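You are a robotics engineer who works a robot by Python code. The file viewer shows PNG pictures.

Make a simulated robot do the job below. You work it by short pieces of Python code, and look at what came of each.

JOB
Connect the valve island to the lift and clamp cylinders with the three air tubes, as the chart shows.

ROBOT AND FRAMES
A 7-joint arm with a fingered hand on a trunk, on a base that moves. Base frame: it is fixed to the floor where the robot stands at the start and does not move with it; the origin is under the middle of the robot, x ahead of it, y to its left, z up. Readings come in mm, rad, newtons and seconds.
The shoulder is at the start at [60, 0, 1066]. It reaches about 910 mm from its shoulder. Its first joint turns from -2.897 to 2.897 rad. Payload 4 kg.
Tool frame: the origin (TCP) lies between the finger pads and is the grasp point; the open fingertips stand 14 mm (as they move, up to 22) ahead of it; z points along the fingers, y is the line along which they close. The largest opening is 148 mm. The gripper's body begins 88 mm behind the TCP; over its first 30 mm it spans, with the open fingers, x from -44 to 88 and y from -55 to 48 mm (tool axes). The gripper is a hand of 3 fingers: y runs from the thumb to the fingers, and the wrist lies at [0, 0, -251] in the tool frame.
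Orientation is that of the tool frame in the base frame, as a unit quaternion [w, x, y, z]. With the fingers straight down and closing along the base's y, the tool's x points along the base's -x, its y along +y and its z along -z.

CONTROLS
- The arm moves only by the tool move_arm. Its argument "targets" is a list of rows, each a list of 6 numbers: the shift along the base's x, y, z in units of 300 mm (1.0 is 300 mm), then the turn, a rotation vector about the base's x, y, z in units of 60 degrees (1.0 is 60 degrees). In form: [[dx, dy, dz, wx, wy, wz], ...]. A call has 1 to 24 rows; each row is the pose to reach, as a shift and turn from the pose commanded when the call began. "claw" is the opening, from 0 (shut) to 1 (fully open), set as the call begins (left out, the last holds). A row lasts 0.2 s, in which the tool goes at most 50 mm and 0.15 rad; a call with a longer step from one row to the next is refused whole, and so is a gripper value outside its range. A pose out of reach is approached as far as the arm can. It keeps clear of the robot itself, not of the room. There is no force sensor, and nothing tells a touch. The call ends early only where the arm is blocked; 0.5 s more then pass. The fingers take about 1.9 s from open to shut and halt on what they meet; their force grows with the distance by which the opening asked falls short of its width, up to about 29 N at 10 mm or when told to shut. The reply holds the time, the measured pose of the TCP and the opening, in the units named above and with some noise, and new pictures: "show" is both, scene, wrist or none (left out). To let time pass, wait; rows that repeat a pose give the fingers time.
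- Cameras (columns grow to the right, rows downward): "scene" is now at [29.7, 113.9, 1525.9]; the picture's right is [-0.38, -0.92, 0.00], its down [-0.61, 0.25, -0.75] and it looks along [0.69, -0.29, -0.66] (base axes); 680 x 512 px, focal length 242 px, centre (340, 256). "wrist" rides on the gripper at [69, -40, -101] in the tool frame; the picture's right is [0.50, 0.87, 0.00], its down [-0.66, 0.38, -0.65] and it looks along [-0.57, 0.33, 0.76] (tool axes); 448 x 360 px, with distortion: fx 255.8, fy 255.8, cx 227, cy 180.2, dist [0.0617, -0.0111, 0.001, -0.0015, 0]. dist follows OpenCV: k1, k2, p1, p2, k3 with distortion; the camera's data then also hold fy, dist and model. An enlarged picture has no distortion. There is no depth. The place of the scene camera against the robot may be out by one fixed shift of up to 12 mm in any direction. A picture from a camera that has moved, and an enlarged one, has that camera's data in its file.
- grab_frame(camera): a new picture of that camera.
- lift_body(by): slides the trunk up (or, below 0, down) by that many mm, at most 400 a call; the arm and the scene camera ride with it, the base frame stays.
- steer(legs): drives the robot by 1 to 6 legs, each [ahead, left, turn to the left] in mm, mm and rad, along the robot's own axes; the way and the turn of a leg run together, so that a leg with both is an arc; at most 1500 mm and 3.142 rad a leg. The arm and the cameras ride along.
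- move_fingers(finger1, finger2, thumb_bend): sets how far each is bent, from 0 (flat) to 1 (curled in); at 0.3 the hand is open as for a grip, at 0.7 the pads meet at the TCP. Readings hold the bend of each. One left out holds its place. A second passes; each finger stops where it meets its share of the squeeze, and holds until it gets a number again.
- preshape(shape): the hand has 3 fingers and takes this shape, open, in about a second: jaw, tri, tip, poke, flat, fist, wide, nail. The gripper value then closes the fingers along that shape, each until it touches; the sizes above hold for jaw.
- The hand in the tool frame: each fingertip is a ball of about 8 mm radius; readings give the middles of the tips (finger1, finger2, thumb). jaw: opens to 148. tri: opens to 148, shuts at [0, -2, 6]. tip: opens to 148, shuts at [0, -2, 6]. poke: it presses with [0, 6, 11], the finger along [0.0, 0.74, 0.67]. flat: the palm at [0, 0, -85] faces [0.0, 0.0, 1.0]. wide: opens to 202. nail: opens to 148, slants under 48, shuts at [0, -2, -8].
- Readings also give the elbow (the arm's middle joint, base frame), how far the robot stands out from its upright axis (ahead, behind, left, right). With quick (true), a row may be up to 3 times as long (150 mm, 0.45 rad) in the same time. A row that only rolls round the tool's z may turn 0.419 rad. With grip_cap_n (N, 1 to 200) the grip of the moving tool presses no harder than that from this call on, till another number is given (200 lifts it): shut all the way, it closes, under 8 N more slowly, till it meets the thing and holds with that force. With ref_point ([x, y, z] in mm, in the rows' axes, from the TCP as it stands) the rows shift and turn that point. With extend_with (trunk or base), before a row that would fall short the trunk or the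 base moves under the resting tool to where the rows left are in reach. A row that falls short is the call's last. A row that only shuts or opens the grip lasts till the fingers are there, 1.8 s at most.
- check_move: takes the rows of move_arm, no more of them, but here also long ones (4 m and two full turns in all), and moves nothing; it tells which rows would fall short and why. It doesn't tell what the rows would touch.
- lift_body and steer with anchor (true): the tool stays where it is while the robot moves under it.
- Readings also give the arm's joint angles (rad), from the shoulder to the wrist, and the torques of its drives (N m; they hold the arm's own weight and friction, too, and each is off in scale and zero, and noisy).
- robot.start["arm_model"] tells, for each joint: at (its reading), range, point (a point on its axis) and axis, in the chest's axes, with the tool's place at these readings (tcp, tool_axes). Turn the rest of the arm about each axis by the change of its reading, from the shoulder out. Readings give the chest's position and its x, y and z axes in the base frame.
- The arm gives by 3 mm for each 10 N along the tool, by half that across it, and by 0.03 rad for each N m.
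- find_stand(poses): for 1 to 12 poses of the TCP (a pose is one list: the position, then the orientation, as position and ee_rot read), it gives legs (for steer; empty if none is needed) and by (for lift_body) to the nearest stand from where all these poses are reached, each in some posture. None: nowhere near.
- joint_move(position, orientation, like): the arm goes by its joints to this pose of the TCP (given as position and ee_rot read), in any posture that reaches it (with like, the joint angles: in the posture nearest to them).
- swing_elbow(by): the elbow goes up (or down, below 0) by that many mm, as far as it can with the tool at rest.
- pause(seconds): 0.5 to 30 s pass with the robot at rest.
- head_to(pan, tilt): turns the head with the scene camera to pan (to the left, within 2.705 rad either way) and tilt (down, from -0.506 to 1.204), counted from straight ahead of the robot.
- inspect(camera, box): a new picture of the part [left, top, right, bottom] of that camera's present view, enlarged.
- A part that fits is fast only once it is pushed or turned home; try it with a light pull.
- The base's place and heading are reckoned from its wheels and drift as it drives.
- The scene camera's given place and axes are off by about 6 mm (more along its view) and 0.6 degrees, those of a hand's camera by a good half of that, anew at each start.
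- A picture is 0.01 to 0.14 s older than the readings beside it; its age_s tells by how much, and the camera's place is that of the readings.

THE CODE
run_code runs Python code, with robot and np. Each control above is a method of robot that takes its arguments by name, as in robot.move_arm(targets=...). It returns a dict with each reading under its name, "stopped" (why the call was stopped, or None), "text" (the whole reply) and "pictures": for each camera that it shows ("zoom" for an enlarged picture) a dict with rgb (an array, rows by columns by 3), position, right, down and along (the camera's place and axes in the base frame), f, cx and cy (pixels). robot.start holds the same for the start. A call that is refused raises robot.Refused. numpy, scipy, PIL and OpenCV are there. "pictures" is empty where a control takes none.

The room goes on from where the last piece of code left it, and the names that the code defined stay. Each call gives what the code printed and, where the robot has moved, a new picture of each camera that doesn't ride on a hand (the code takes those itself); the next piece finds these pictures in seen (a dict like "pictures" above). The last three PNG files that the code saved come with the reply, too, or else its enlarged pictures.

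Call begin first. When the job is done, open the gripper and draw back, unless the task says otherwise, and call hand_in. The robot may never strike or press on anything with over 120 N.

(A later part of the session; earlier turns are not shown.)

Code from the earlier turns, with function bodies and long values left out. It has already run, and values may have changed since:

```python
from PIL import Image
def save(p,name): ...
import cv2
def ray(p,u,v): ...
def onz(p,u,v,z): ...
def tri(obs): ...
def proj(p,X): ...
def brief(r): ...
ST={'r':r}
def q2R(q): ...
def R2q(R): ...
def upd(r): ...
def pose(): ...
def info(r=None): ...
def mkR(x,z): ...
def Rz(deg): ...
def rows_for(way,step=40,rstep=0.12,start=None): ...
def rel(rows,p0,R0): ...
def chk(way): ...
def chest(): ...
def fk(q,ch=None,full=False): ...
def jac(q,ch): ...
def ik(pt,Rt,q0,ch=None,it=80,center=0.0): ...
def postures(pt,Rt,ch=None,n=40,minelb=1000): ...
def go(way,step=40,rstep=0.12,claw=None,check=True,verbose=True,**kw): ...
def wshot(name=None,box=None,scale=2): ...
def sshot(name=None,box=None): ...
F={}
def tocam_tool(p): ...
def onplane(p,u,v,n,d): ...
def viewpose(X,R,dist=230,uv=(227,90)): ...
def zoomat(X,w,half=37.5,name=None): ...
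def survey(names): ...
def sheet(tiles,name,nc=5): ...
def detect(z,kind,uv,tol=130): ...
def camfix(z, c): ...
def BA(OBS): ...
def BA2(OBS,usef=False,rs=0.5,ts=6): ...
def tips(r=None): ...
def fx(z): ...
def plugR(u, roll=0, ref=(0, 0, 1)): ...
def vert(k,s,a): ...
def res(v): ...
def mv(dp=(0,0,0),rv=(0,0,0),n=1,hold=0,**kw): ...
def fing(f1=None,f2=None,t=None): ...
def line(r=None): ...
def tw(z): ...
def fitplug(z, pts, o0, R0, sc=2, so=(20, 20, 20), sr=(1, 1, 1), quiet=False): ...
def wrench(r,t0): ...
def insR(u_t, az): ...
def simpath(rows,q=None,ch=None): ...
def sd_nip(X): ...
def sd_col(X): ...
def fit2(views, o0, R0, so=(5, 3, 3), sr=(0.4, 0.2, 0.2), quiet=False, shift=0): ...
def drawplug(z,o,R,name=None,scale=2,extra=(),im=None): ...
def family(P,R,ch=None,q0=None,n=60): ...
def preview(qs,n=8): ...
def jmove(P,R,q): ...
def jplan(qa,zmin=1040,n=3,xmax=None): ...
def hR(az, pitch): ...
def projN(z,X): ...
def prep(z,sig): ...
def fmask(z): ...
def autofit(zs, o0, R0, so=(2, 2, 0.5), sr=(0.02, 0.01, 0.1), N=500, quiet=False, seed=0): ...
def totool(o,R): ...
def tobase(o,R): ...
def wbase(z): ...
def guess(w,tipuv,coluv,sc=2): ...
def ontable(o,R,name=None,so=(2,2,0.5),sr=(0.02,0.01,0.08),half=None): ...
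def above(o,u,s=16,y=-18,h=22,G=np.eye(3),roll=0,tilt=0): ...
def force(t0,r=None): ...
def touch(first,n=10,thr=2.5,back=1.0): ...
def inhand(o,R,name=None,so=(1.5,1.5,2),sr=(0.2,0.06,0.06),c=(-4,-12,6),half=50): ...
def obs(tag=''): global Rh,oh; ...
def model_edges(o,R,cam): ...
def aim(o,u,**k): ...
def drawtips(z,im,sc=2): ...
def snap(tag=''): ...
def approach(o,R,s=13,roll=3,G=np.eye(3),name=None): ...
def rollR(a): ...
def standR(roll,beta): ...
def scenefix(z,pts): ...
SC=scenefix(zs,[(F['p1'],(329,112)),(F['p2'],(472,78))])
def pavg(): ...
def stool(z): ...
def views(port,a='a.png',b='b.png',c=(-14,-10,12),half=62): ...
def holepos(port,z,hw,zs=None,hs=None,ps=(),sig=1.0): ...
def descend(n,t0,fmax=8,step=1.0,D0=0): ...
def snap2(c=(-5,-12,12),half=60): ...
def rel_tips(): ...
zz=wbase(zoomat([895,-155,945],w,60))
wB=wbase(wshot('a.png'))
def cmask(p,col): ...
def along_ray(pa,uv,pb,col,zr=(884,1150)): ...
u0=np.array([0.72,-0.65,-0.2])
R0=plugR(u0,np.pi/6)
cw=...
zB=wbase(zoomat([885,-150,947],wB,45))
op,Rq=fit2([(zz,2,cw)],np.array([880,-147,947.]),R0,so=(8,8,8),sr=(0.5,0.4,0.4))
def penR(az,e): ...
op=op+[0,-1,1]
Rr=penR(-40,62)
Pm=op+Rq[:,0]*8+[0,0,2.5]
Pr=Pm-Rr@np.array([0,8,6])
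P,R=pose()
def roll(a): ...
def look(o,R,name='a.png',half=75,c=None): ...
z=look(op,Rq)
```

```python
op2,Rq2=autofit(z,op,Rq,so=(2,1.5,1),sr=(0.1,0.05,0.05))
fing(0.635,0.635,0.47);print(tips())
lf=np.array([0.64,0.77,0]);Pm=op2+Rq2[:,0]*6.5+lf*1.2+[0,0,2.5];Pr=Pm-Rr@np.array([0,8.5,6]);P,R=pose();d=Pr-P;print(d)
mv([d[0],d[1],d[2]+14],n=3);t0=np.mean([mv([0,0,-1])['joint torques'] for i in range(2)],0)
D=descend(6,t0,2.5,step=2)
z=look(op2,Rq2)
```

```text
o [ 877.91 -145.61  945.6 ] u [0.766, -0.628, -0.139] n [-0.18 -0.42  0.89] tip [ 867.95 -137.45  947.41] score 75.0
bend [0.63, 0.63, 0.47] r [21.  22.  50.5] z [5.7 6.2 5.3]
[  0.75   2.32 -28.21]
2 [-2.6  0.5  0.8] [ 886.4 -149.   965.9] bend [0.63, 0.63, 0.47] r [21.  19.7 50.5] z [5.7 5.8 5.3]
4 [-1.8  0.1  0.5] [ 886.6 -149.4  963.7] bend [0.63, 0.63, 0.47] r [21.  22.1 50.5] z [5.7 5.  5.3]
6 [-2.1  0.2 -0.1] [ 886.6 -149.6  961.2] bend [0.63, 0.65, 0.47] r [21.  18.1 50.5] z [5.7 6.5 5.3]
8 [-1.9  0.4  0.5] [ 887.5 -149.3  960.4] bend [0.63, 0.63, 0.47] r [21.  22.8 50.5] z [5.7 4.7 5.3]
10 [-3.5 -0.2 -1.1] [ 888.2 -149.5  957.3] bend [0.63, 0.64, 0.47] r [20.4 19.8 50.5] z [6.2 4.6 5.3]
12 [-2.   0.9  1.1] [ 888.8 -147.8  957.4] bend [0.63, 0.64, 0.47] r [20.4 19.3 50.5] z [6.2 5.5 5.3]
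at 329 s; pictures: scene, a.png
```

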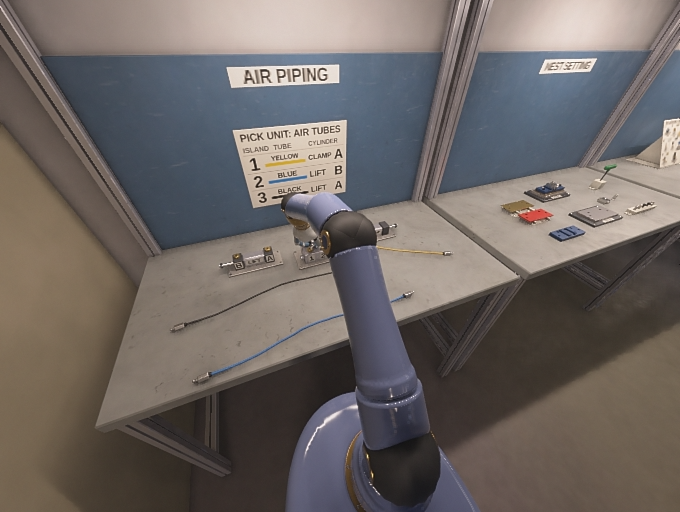

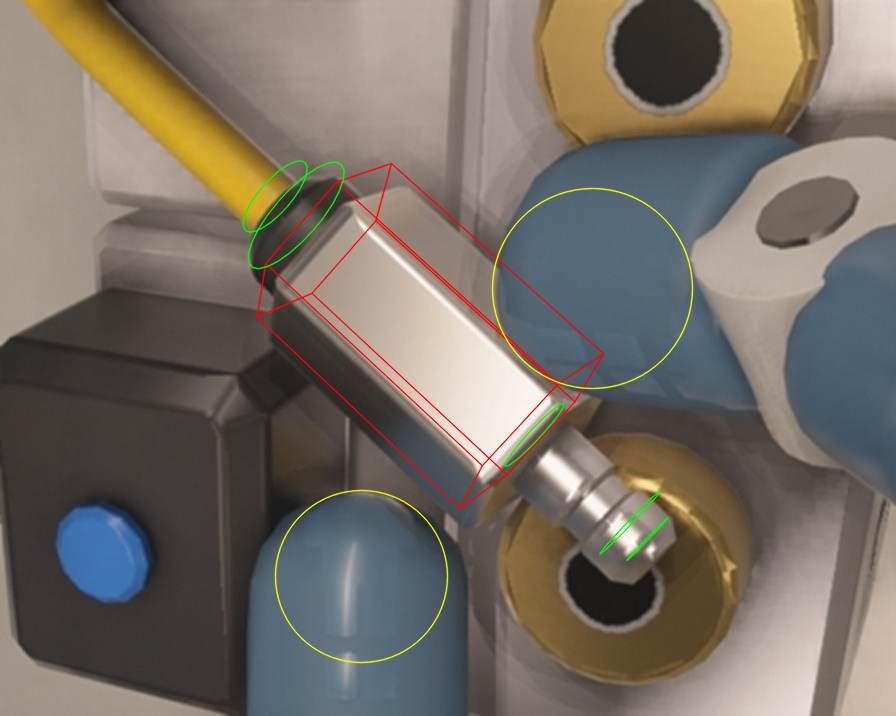

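```python
T=[];CC=(0,5,8)
mv([0,0,-0.5],grip_cap_n=10)
fing(0.72,0.72);print(tips());snap2(CC,70)
upd(robot.pause(seconds=1));print(tips());snap2(CC,70)
mv([0,0,8],n=4);print(tips());snap2(CC,70)
sheet(T,'a.png',3)
```

```text
bend [0.65, 0.65, 0.47] r [17.4 18.7 50.5] z [6.8 4.7 5.3]
bend [0.64, 0.65, 0.47] r [15.6 18.7 50.5] z [9.1 4.7 5.3]
bend [0.63, 0.66, 0.47] r [15.8 16.2 50.5] z [11.6  6.4  5.3]
at 333 s; pictures: scene, a.png
```

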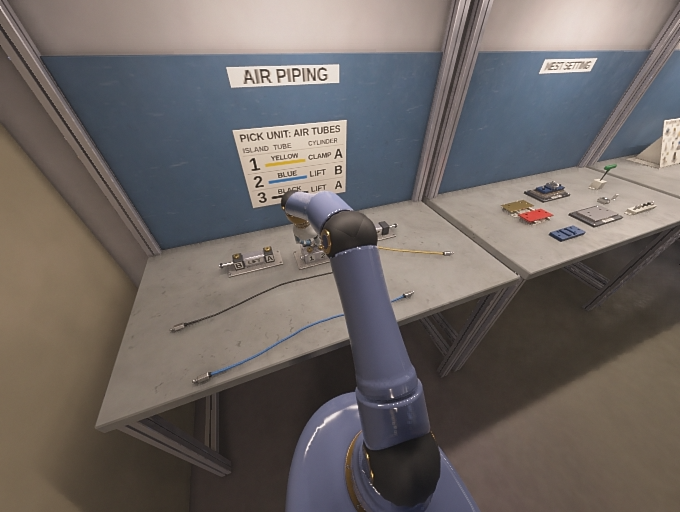

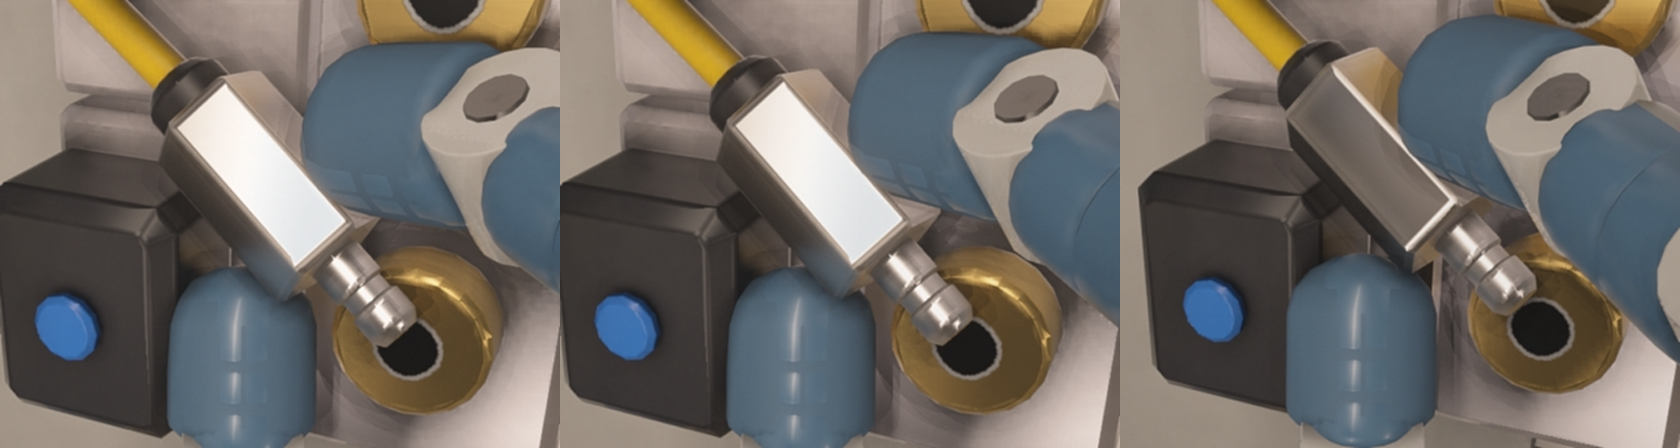

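```python
T=T[-1:]
mv([0,0,5],n=3);print(tips());snap2(CC,70)
mv([0,0,7],n=3);print(tips());snap2(CC,70)
sheet(T,'a.png',3)
```

```text
bend [0.64, 0.66, 0.47] r [13.6 15.1 50.1] z [11.1  6.2  6.3]
bend [0.66, 0.66, 0.47] r [11.1 15.1 50.1] z [11.7  6.2  6.3]
at 336 s; pictures: scene, a.png
```

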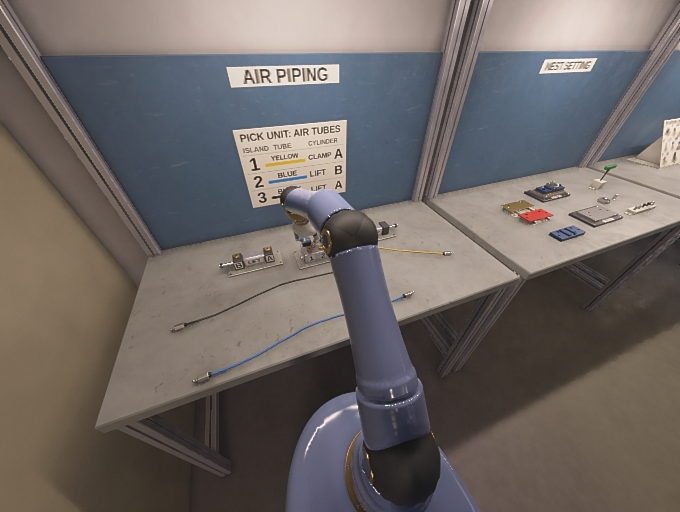

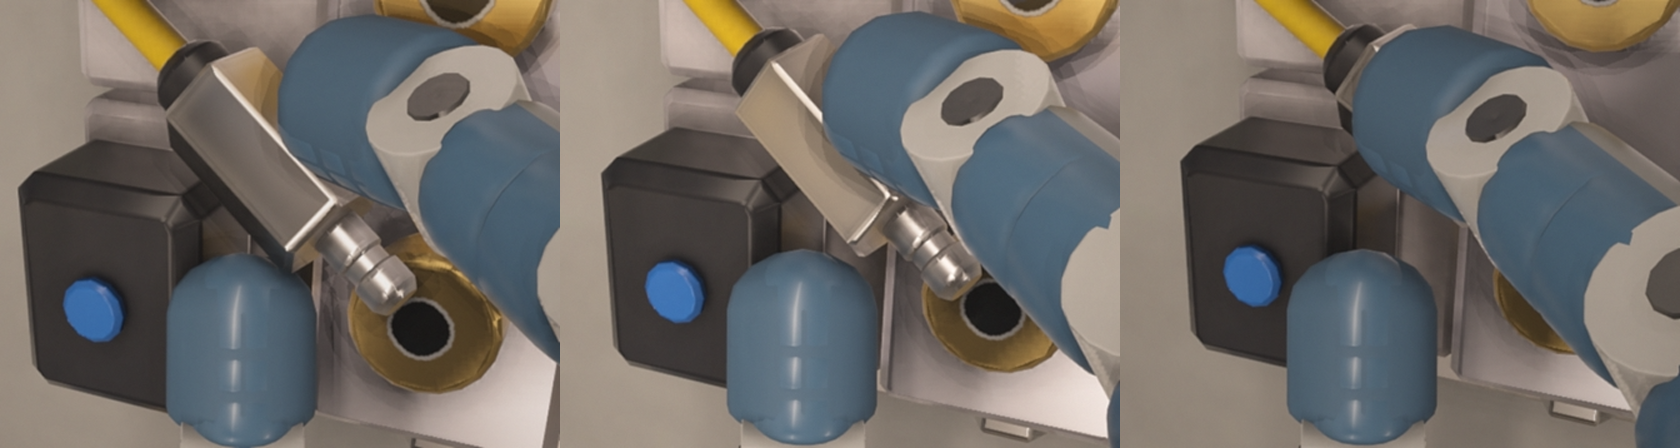

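```python
print(ST['r']['fingertips']);wshot('a.png')
upd(robot.pause(seconds=1));print(ST['r']['fingertips'])
mv([0,0,10]);fing(0.6,0.6,0.47);print(ST['r']['fingertips']);wshot('b.png')
z=look(op2,Rq2,'c.png')
```

```text
[[12.4, 0.8, 11.7], [-12.5, 8.5, 6.2], [0.4, -50.1, 6.3]]
[[12.4, 0.8, 11.7], [-12.5, 8.5, 6.2], [0.4, -50.1, 6.3]]
[[18.5, 10.7, 10.7], [-23.0, 13.1, 5.8], [0.0, -50.8, 5.8]]
at 338 s; pictures: scene, a.png, b.png, c.png
```

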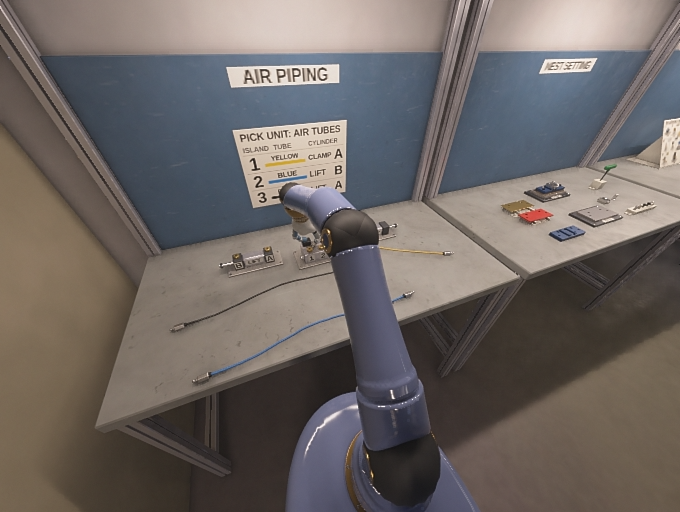

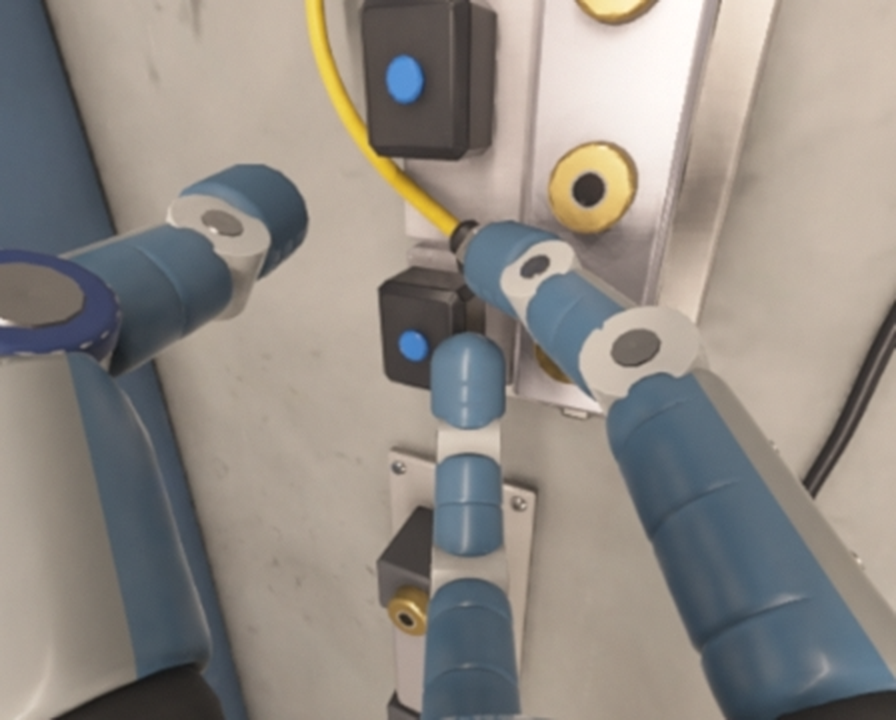

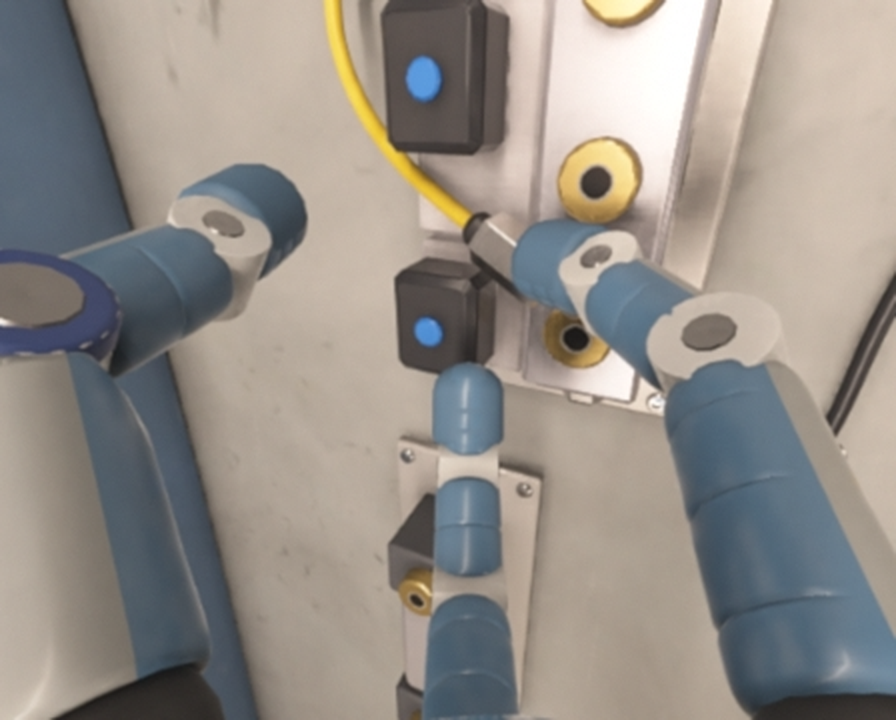

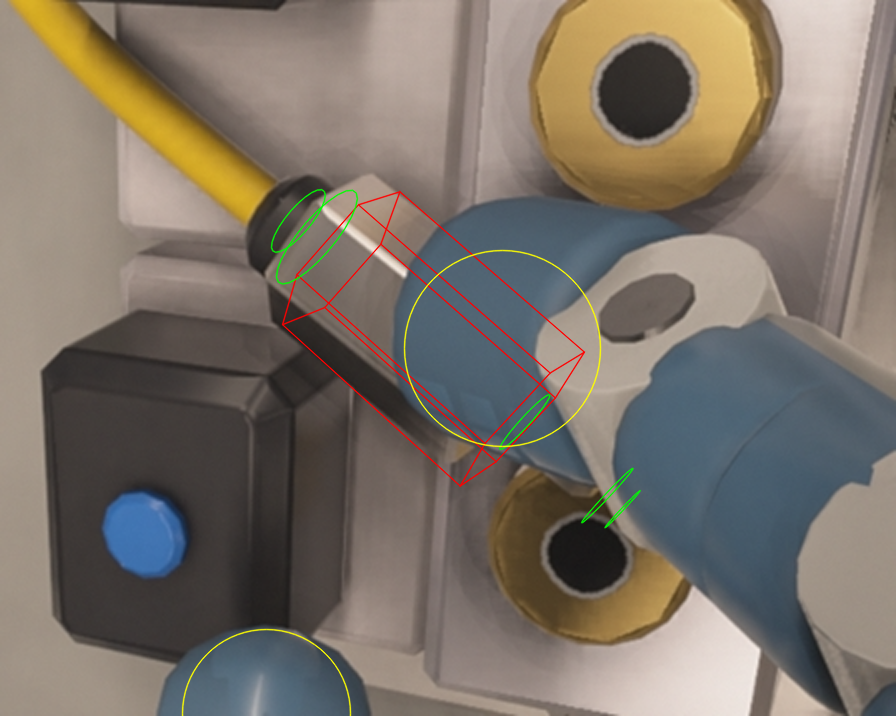

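```python
P,R=pose();go([(P+[-40,0,60],R)],verbose=False)
upd(robot.preshape(shape='jaw'));mv(claw=0.6,hold=1);print(ST['r']['fingertips'])
go([([760,-170,1060],mkR([0.1,1,0],[0.3,0,-1]))])
r=upd(robot.steer(legs=[[95,0,0]]));print(r['stopped'],r['stands out']);info()
r=upd(robot.lift_body(by=70,anchor=True));info();print(r['trunk travel left (down, up)'])
```

```text
[[44.6, 25.7, 6.2], [-45.3, 26.0, 6.9], [0.1, -53.1, 6.2]]
t 347.4 pos [761.3, -170.2, 1062.1] x [0.097, 0.995, 0.023] z [0.285, -0.006, -0.958] open 88.3 stop None
  J [0.19, 0.412, -0.04, 1.433, 0.12, 1.023, -0.274] elbow [385.5, -63.4, 1355.4] base [166.2, -9.7, -0.103] chestz 1060.4
None [650.0, 324.0, 311.0, 273.0]
t 348.9 pos [857.6, -178.0, 1061.9] x [0.095, 0.995, 0.024] z [0.287, -0.004, -0.958] open 88.3 stop None
  J [0.19, 0.41, -0.038, 1.435, 0.12, 1.021, -0.276] elbow [482.7, -73.3, 1353.9] base [260.1, -17.8, -0.103] chestz 1060.8
t 350.6 pos [857.9, -178.1, 1060.9] x [0.095, 0.995, 0.024] z [0.287, -0.004, -0.958] open 88.3 stop None
  J [0.199, 0.466, -0.028, 1.571, 0.133, 0.831, -0.3] elbow [494.5, -79.4, 1414.7] base [259.7, -17.8, -0.103] chestz 1130.0
[-566.0, 24.0]
at 351 s; pictures: scene
```

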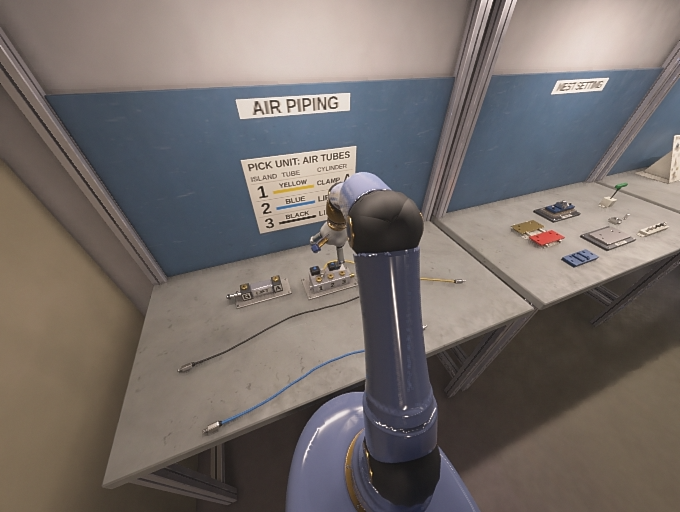

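```python
ZPORT=942.85
def seeports(names,w=None,z0=None):
    w=w or wbase(wshot());out={}
    for n in names:
        z=zoomat(F[n],w)
        if z is None: continue
        z=wbase(z);el=detect(z,'btn' if n.startswith('btn') else 'port',proj(z,F[n]),tol=150)
        if el is not None: out[n]=(onz(z,*el[0],F[n][2]),z,el[0]);print(n,out[n][0],out[n][0]-F[n])
    return out
Rh_=mkR([0.1,1,0],[0.25,0,-1])
go([([900,-230,1030],Rh_)]);upd(robot.pause(seconds=0.5));wA=wbase(wshot('a.png'));oA=seeports(['p2','p3','btn3'],wA)
go([([945,-290,1000],mkR([-0.3,1,0],[0.25,0,-1]))]);upd(robot.pause(seconds=0.5));wB=wbase(wshot('b.png'))
```

```text
t 351.6 pos [900.1, -229.5, 1032.0] x [0.095, 0.995, 0.023] z [0.239, -0.001, -0.971] open 88.3 stop None
  J [0.258, 0.698, -0.033, 1.258, 0.134, 0.963, -0.347] elbow [547.9, -110.3, 1363.4] base [259.7, -17.7, -0.103] chestz 1130.1
p3 [ 860.63 -220.87  942.85] [-0.92  1.17  0.  ]
btn3 [ 907.95 -204.76  955.66] [-1.1   1.24  0.  ]
t 353.4 pos [943.4, -291.0, 1000.4] x [-0.278, 0.958, -0.067] z [0.238, 0.001, -0.971] open 88.3 stop None
  J [0.365, 0.977, 0.049, 0.84, 0.072, 1.107, -0.754] elbow [590.4, -159.3, 1286.7] base [259.7, -17.8, -0.103] chestz 1130.1
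at 354 s; pictures: scene, a.png, b.png
```

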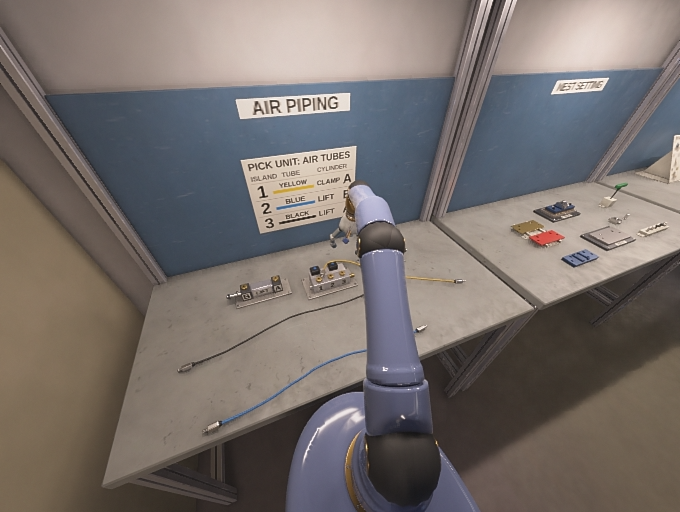

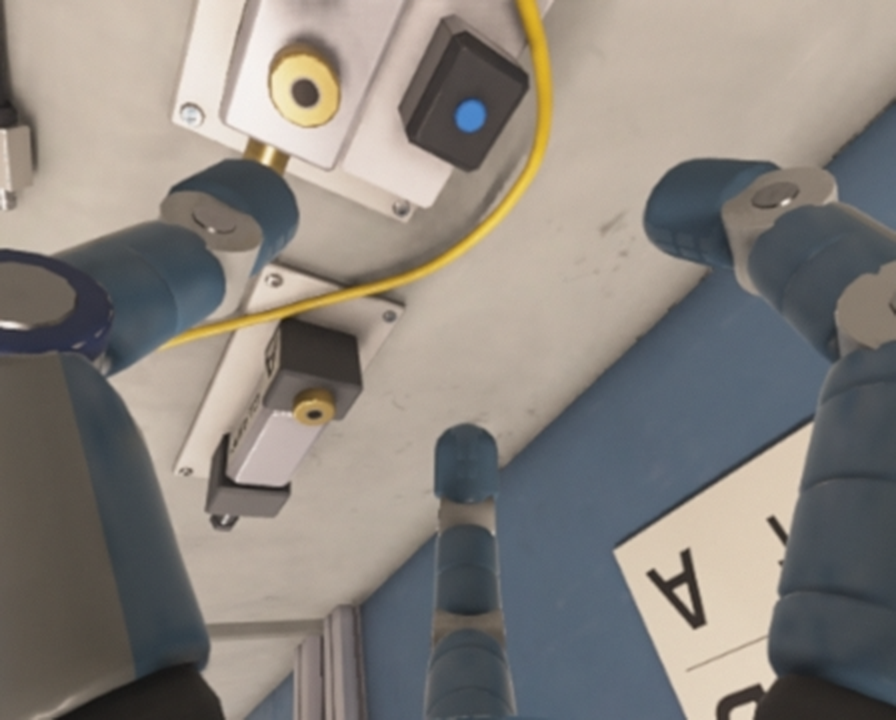

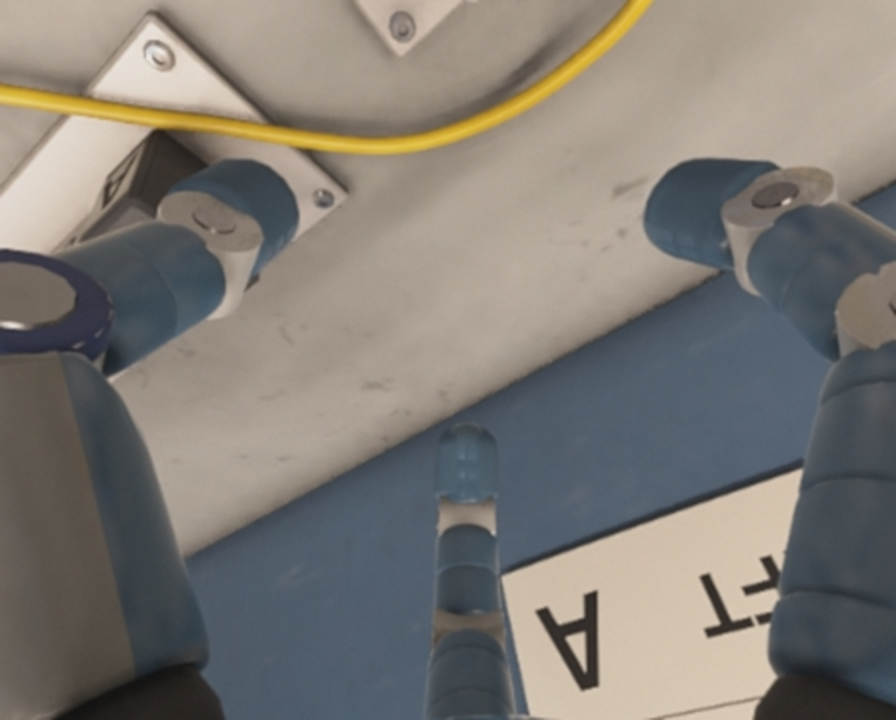

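```python
for k in F: F[k]=F[k]+[-1,1.2,0]
for uv in [(645,5),(610,38),(560,76),(500,114),(440,136),(380,146),(310,139)]:
    print(uv,along_ray(wB,(uv[0]/2-.25,uv[1]/2-.25),wA,'y').round(1).tolist())
print('wall',onz(wB,300/2,497/2,881.5),onz(wB,700/2,278/2,881.5))
print('valve corner',onz(wA,428/2,207/2,934.5),'plate',onz(wA,404/2,308/2,887),onz(wA,277/2,265/2,887),'clampA',onz(wA,314/2,414/2,ZPORT))
```

```text
(645, 5) [[944.5, -221.4, 944.0], [947.7, -220.6, 938.7]]
(610, 38) [[958.0, -229.3, 921.1], [962.3, -228.8, 913.8]]
(560, 76) [[960.9, -245.8, 911.8], [968.3, -246.2, 899.0]]
(500, 114) [[970.1, -271.1, 885.1]]
(440, 136) [[958.8, -293.3, 884.9]]
(380, 146) []
(310, 139) [[921.3, -326.3, 889.1]]
wall [1099.84 -595.59  881.5 ] [1137.61 -250.91  881.5 ]
valve corner [ 915.59 -248.39  934.5 ] plate [ 946.25 -336.8   887.  ] [ 871.81 -326.33  887.  ] clampA [ 900.99 -375.39  942.85]
at 354 s; pictures: none, as the robot has not moved
```

```python
go([([990,-260,985],mkR([0.5,1,0],[0.3,0,-1]))]);upd(robot.pause(seconds=0.5));wC=wbase(wshot('a.png'))
for uv in [(540,60),(545,120),(535,170),(510,205),(480,235),(440,264),(400,282)]:
    print(uv,along_ray(wA,(uv[0]/2-.25,uv[1]/2-.25),wC,'y').round(1).tolist())
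```

```text
t 355.8 pos [990.2, -259.2, 985.9] x [0.413, 0.903, 0.121] z [0.284, -0.001, -0.959] open 88.3 stop None
  J [0.25, 1.108, -0.072, 0.644, 0.185, 1.124, 0.016] elbow [622.8, -135.9, 1245.9] base [259.7, -17.8, -0.103] chestz 1130.1
(540, 60) []
(545, 120) [[950.8, -204.9, 921.8]]
(535, 170) [[960.8, -225.6, 916.9]]
(510, 205) [[963.0, -247.3, 908.6]]
(480, 235) [[959.3, -269.3, 903.0]]
(440, 264) [[948.3, -293.7, 899.3]]
(400, 282) [[931.2, -309.7, 900.7]]
at 356 s; pictures: scene, a.png
```

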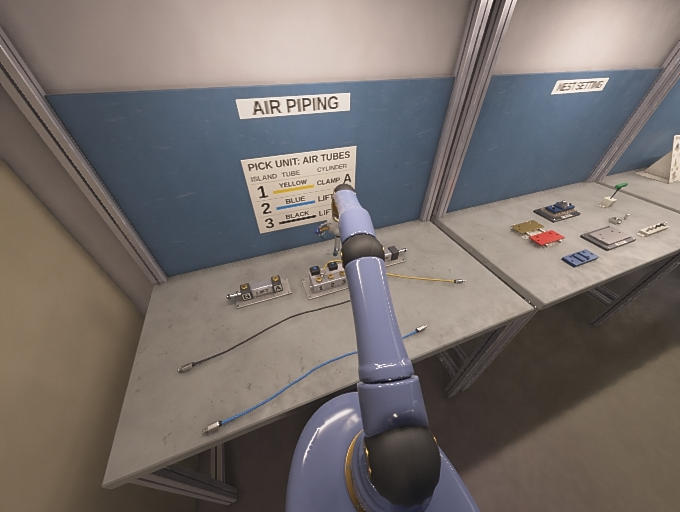

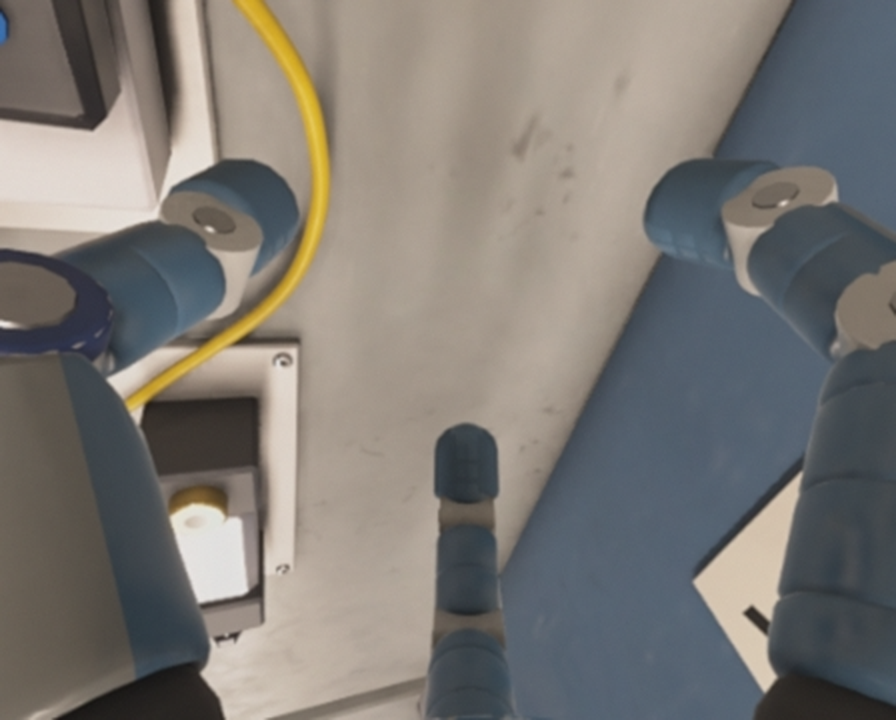

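```python
Rt_=mkR([0,1,0],[0.16,-0.03,-1]);Xt=np.array([960,-266,904.])
Pt_=Xt-Rt_@np.array([0,-5,6])+[0,0,2]
go([(Pt_+[0,0,60],Rt_)],claw=0.28);mv(hold=2);go([(Pt_+[0,0,20],Rt_)]);print(ST['r']['fingertips'])
t0=np.mean([mv([0,0,-1])['joint torques'] for i in range(2)],0)
wshot('a.png')
D=descend(6,t0,3,step=3)
wshot('b.png');
```

```text
t 357.5 pos [965.6, -266.5, 972.5] x [0.009, 1.0, -0.023] z [0.165, -0.025, -0.986] open 45.6 stop None
  J [0.262, 1.154, -0.045, 0.567, 0.084, 1.26, -0.389] elbow [622.9, -140.4, 1232.3] base [259.7, -17.8, -0.103] chestz 1130.1
t 359.1 pos [963.5, -268.6, 932.2] x [0.003, 0.999, -0.032] z [0.156, -0.032, -0.987] open 41.7 stop None
  J [0.258, 1.173, -0.047, 0.656, 0.079, 1.154, -0.398] elbow [625.8, -139.1, 1225.2] base [259.7, -17.8, -0.103] chestz 1130.1
[[25.1, 13.8, 5.3], [-24.1, 13.4, 5.7], [0.0, -28.6, 6.0]]
3 [0.1 0.  0.1] [ 963.5 -267.6  927.5] bend [0.59, 0.59, 0.59] r [28.6 27.6 28.6] z [5.3 5.7 6. ]
6 [-0.1 -0.   0.6] [ 963.8 -266.8  923.6] bend [0.59, 0.59, 0.59] r [28.6 27.6 28.6] z [5.3 5.7 6. ]
9 [0.  0.  0.4] [ 964.3 -267.1  921.7] bend [0.59, 0.59, 0.59] r [28.6 27.6 28.6] z [5.3 5.7 6. ]
12 [ 0.1 -0.1  0.2] [ 964.  -267.   917.8] bend [0.59, 0.59, 0.59] r [28.6 27.6 28.6] z [5.3 5.7 6. ]
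15 [-0.1 -0.2 -0.1] [ 963.2 -267.   914.6] bend [0.59, 0.59, 0.59] r [28.6 27.6 28.6] z [5.3 5.7 6. ]
18 [ 0.  -0.1  0.3] [ 963.7 -267.   911.7] bend [0.59, 0.59, 0.59] r [28.6 27.6 28.6] z [5.3 5.7 6. ]
at 363 s; pictures: scene, a.png, b.png
```

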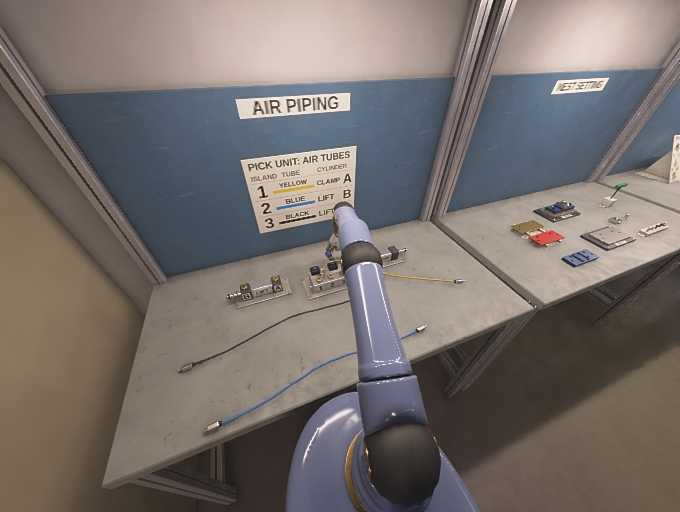

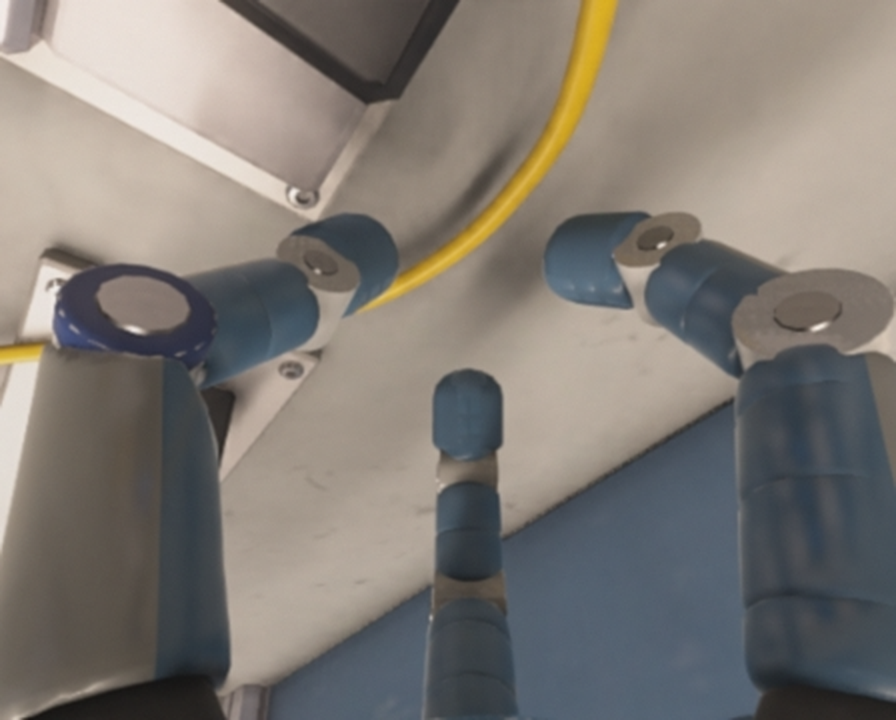

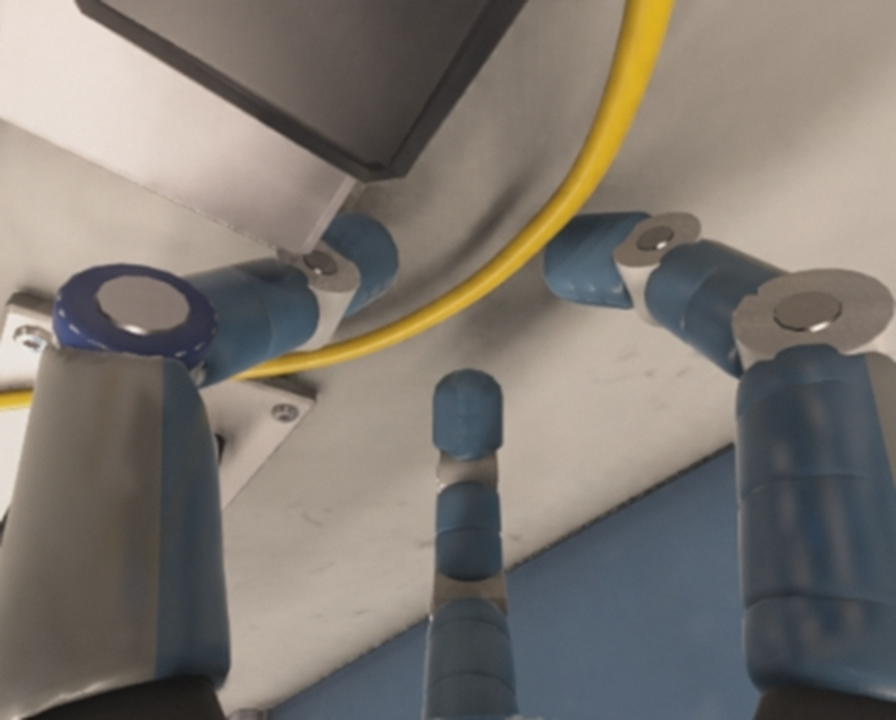

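```python
mv([2,0,-2],claw=0.17,hold=3,grip_cap_n=8);D=descend(2,t0,3,step=3)
mv(claw=0.0,hold=4);print(ST['r']['fingertips'],ST['r']['opening']);wshot('a.png')
mv([0,0,50],n=6);print(ST['r']['fingertips']);wshot('b.png');
```

```text
3 [0.1 0.  0.2] [ 965.7 -266.9  907.7] bend [0.63, 0.63, 0.63] r [20.3 20.8 21.2] z [5.8 5.7 5.9]
6 [ 0.1 -0.1  0.1] [ 965.6 -267.   903.9] bend [0.63, 0.63, 0.63] r [20.3 20.8 21.2] z [5.8 5.7 5.9]
[[7.0, 5.1, 5.8], [-6.6, 4.5, 8.2], [-0.8, -10.3, 7.3]] 0.0
[[6.7, 3.6, 5.4], [-7.2, 4.1, 8.5], [-0.8, -10.3, 7.3]]
at 369 s; pictures: scene, a.png, b.png
```

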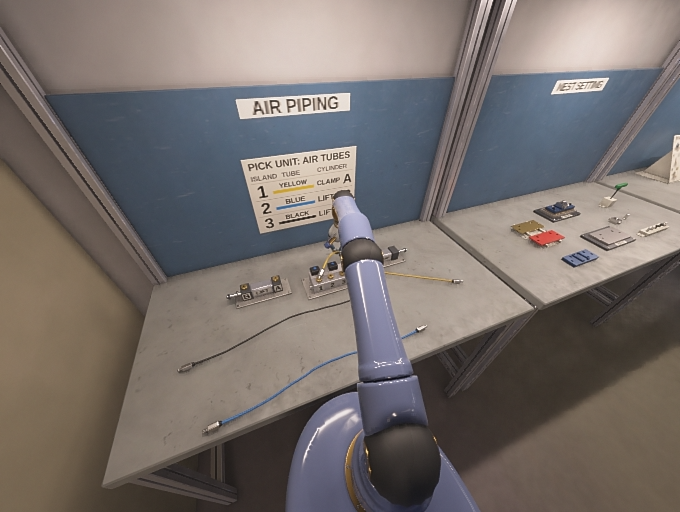

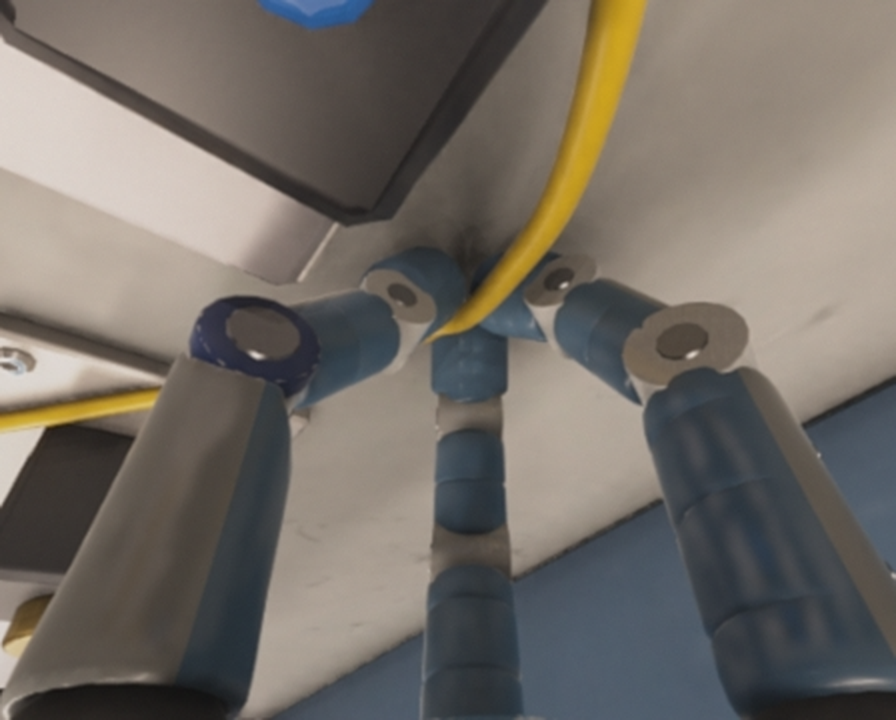

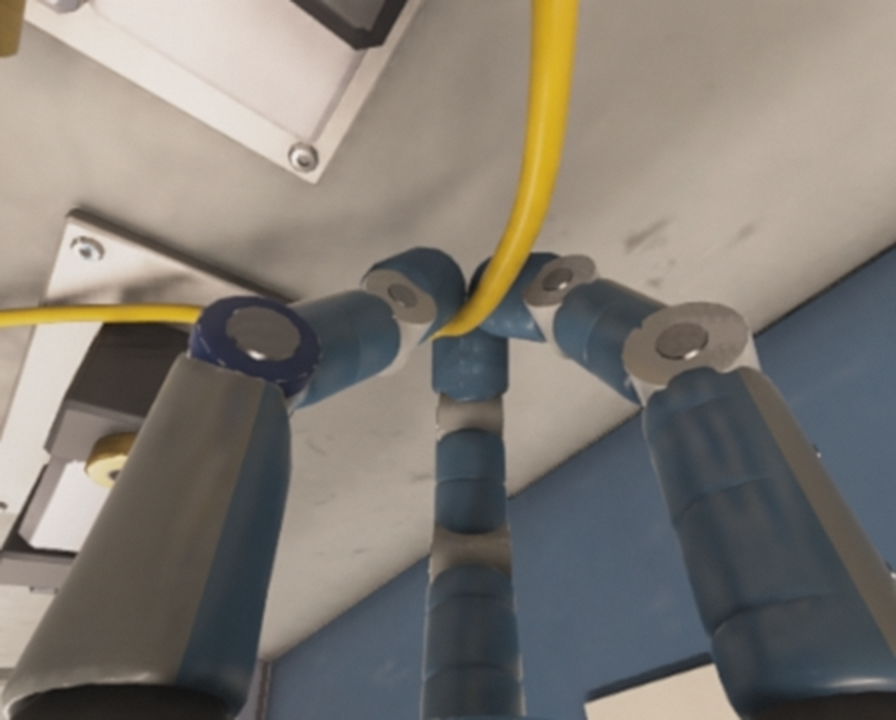

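```python
go([([945,-250,1010],Rt_),([905,-235,1080],mkR([0,1,0],[0.25,-0.03,-1]))],step=15)
sshot('a.png',[270,200,430,320])
go([([870,-235,1130],mkR([0,1,0],[0.25,-0.03,-1]))],step=15)
sshot('b.png',[270,200,430,320]);
```

```text
t 371.6 pos [904.9, -236.6, 1081.4] x [0.006, 1.0, -0.028] z [0.241, -0.028, -0.97] open 0.0 stop None
  J [0.257, 0.677, -0.03, 1.145, 0.094, 1.084, -0.408] elbow [543.7, -109.5, 1369.6] base [259.7, -17.8, -0.103] chestz 1130.1
t 374.4 pos [870.3, -234.2, 1130.0] x [0.007, 1.0, -0.025] z [0.241, -0.026, -0.97] open 0.0 stop None
  J [0.276, 0.541, -0.031, 1.222, 0.094, 1.145, -0.426] elbow [510.0, -100.8, 1398.8] base [259.7, -17.8, -0.103] chestz 1130.0
at 375 s; pictures: scene, a.png, b.png
```

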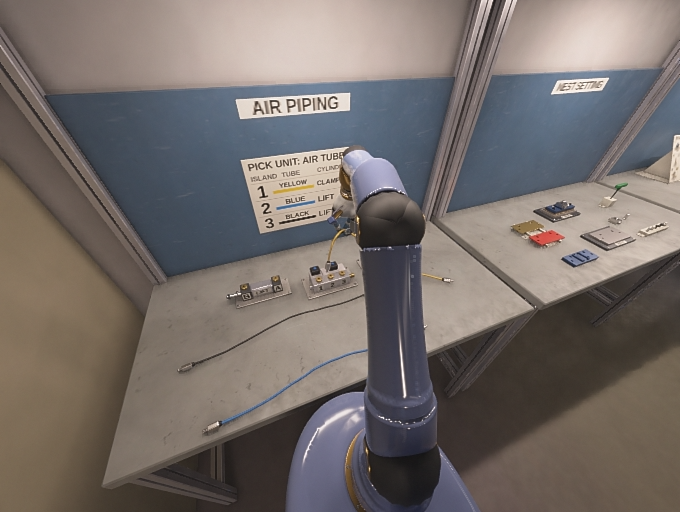

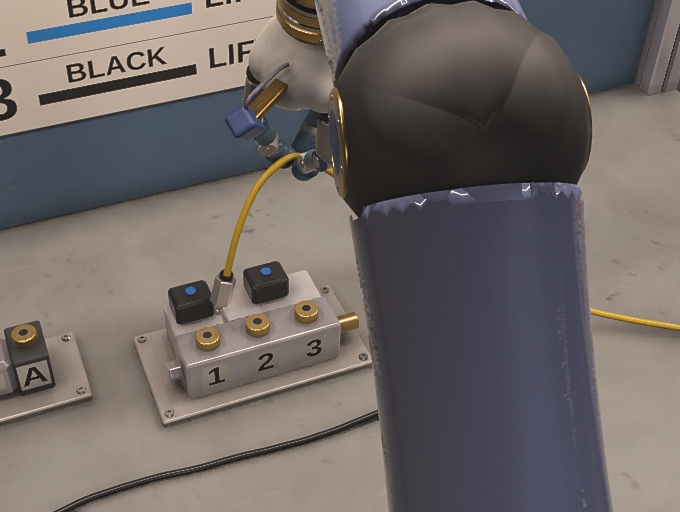

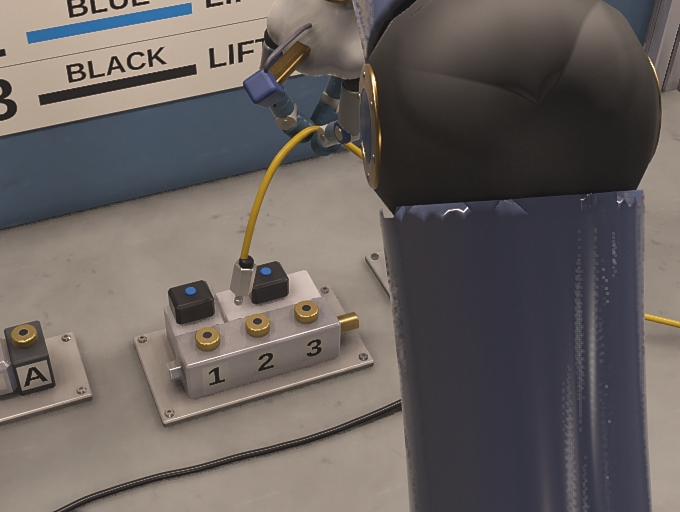

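```python
Rv_=mkR([0,1,0],[0,0,-1])
go([([715,-170,1135],Rv_),([715,-110,1100],Rv_),([715,-110,1030],Rv_),([712,-135,985],Rv_),([708,-175,930],Rv_),([706,-190,903],Rv_)],step=20)
wshot('a.png')
mv(claw=0.25,hold=4);mv([0,0,70],n=4);sshot('b.png',[230,270,480,458]);
```

```text
t 383.6 pos [705.7, -190.0, 900.7] x [-0.003, 1.0, -0.001] z [0.001, -0.001, -1.0] open 0.0 stop None
  J [0.293, 0.543, -0.019, 2.002, 0.016, 0.595, -0.424] elbow [511.1, -104.8, 1397.9] base [259.7, -17.8, -0.103] chestz 1130.1
at 387 s; pictures: scene, a.png, b.png
```

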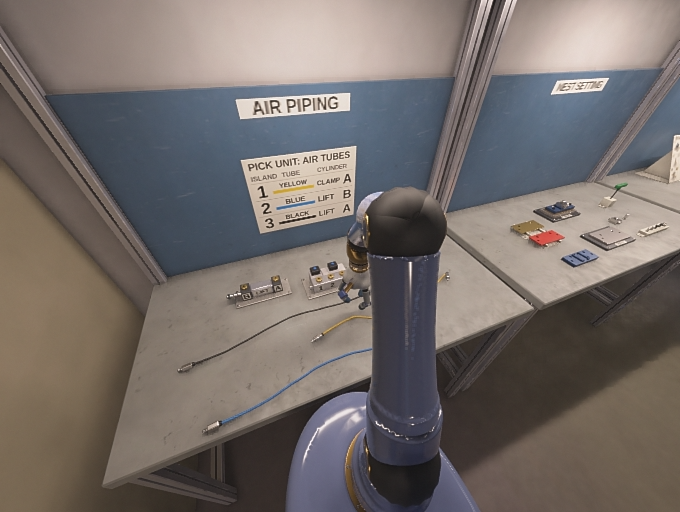

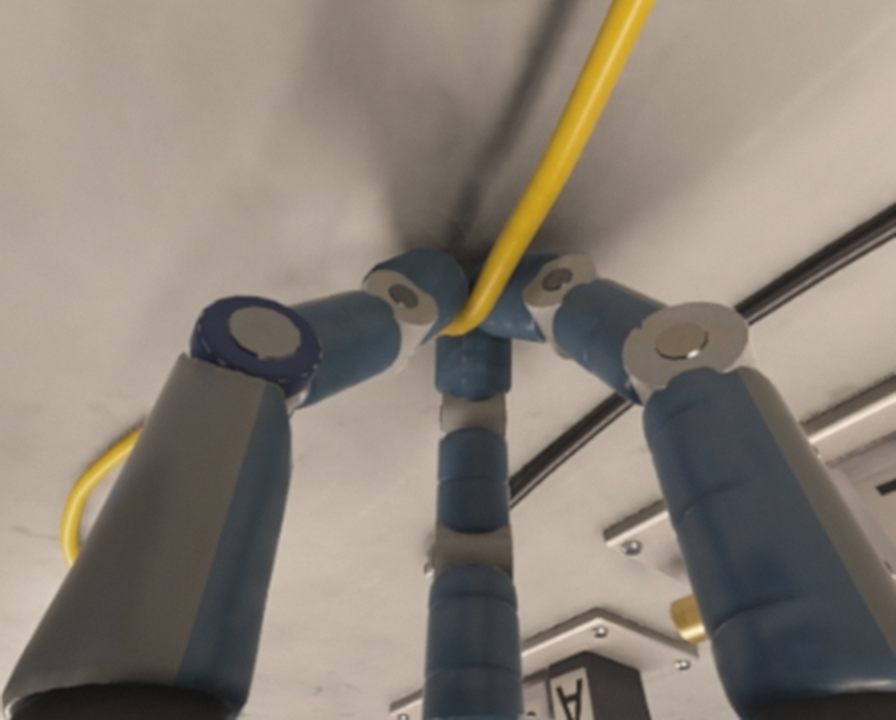

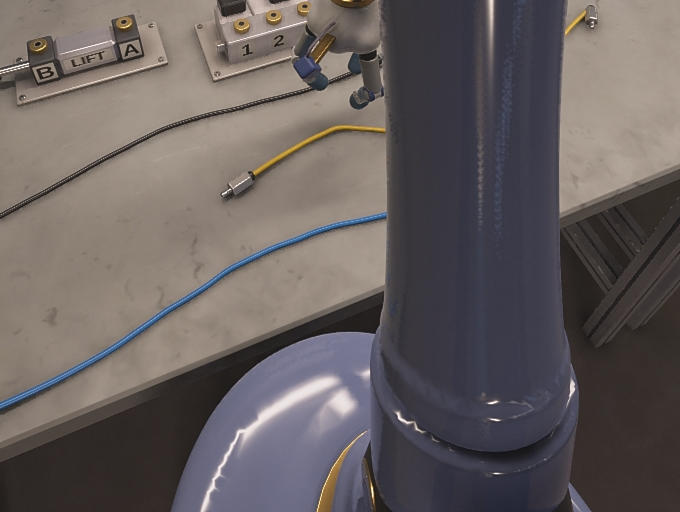

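```python
S=camfix(robot.grab_frame(camera='scene')['pictures']['scene'],SC)
o,R=guess(S,(311.5,342),(323.5,334),sc=1);print(o,R[:,0])
az=np.degrees(np.arctan2(-R[1,0],-R[0,0]));print(az)
go([(o+R[:,0]*10+[0,0,60],penR(az,80))],claw=0.4);upd(robot.pause(seconds=0.5))
w=wbase(wshot('b.png'))
o,R=ontable(o,R,'a.png',so=(4,4,0.4),sr=(0.02,0.01,0.15))
```

```text
len 45.4
[689.14 -28.89 889.5 ] [ 0.16 -0.99  0.  ]
99.12641522337282
t 389.8 pos [690.7, -38.2, 946.9] x [0.987, 0.16, 0.0] z [-0.028, 0.174, -0.984] open 59.4 stop None
  J [-0.096, 0.375, -0.173, 2.121, 0.347, 0.742, 0.976] elbow [479.0, -30.7, 1428.3] base [259.7, -17.8, -0.103] chestz 1130.1
o [687.86 -26.15 889.31] u [0.195, -0.981, 0.008] n [-0.04 -0.    1.  ] tip [685.32 -13.4  889.2 ] score 74.1
at 390 s; pictures: scene, b.png, a.png
```

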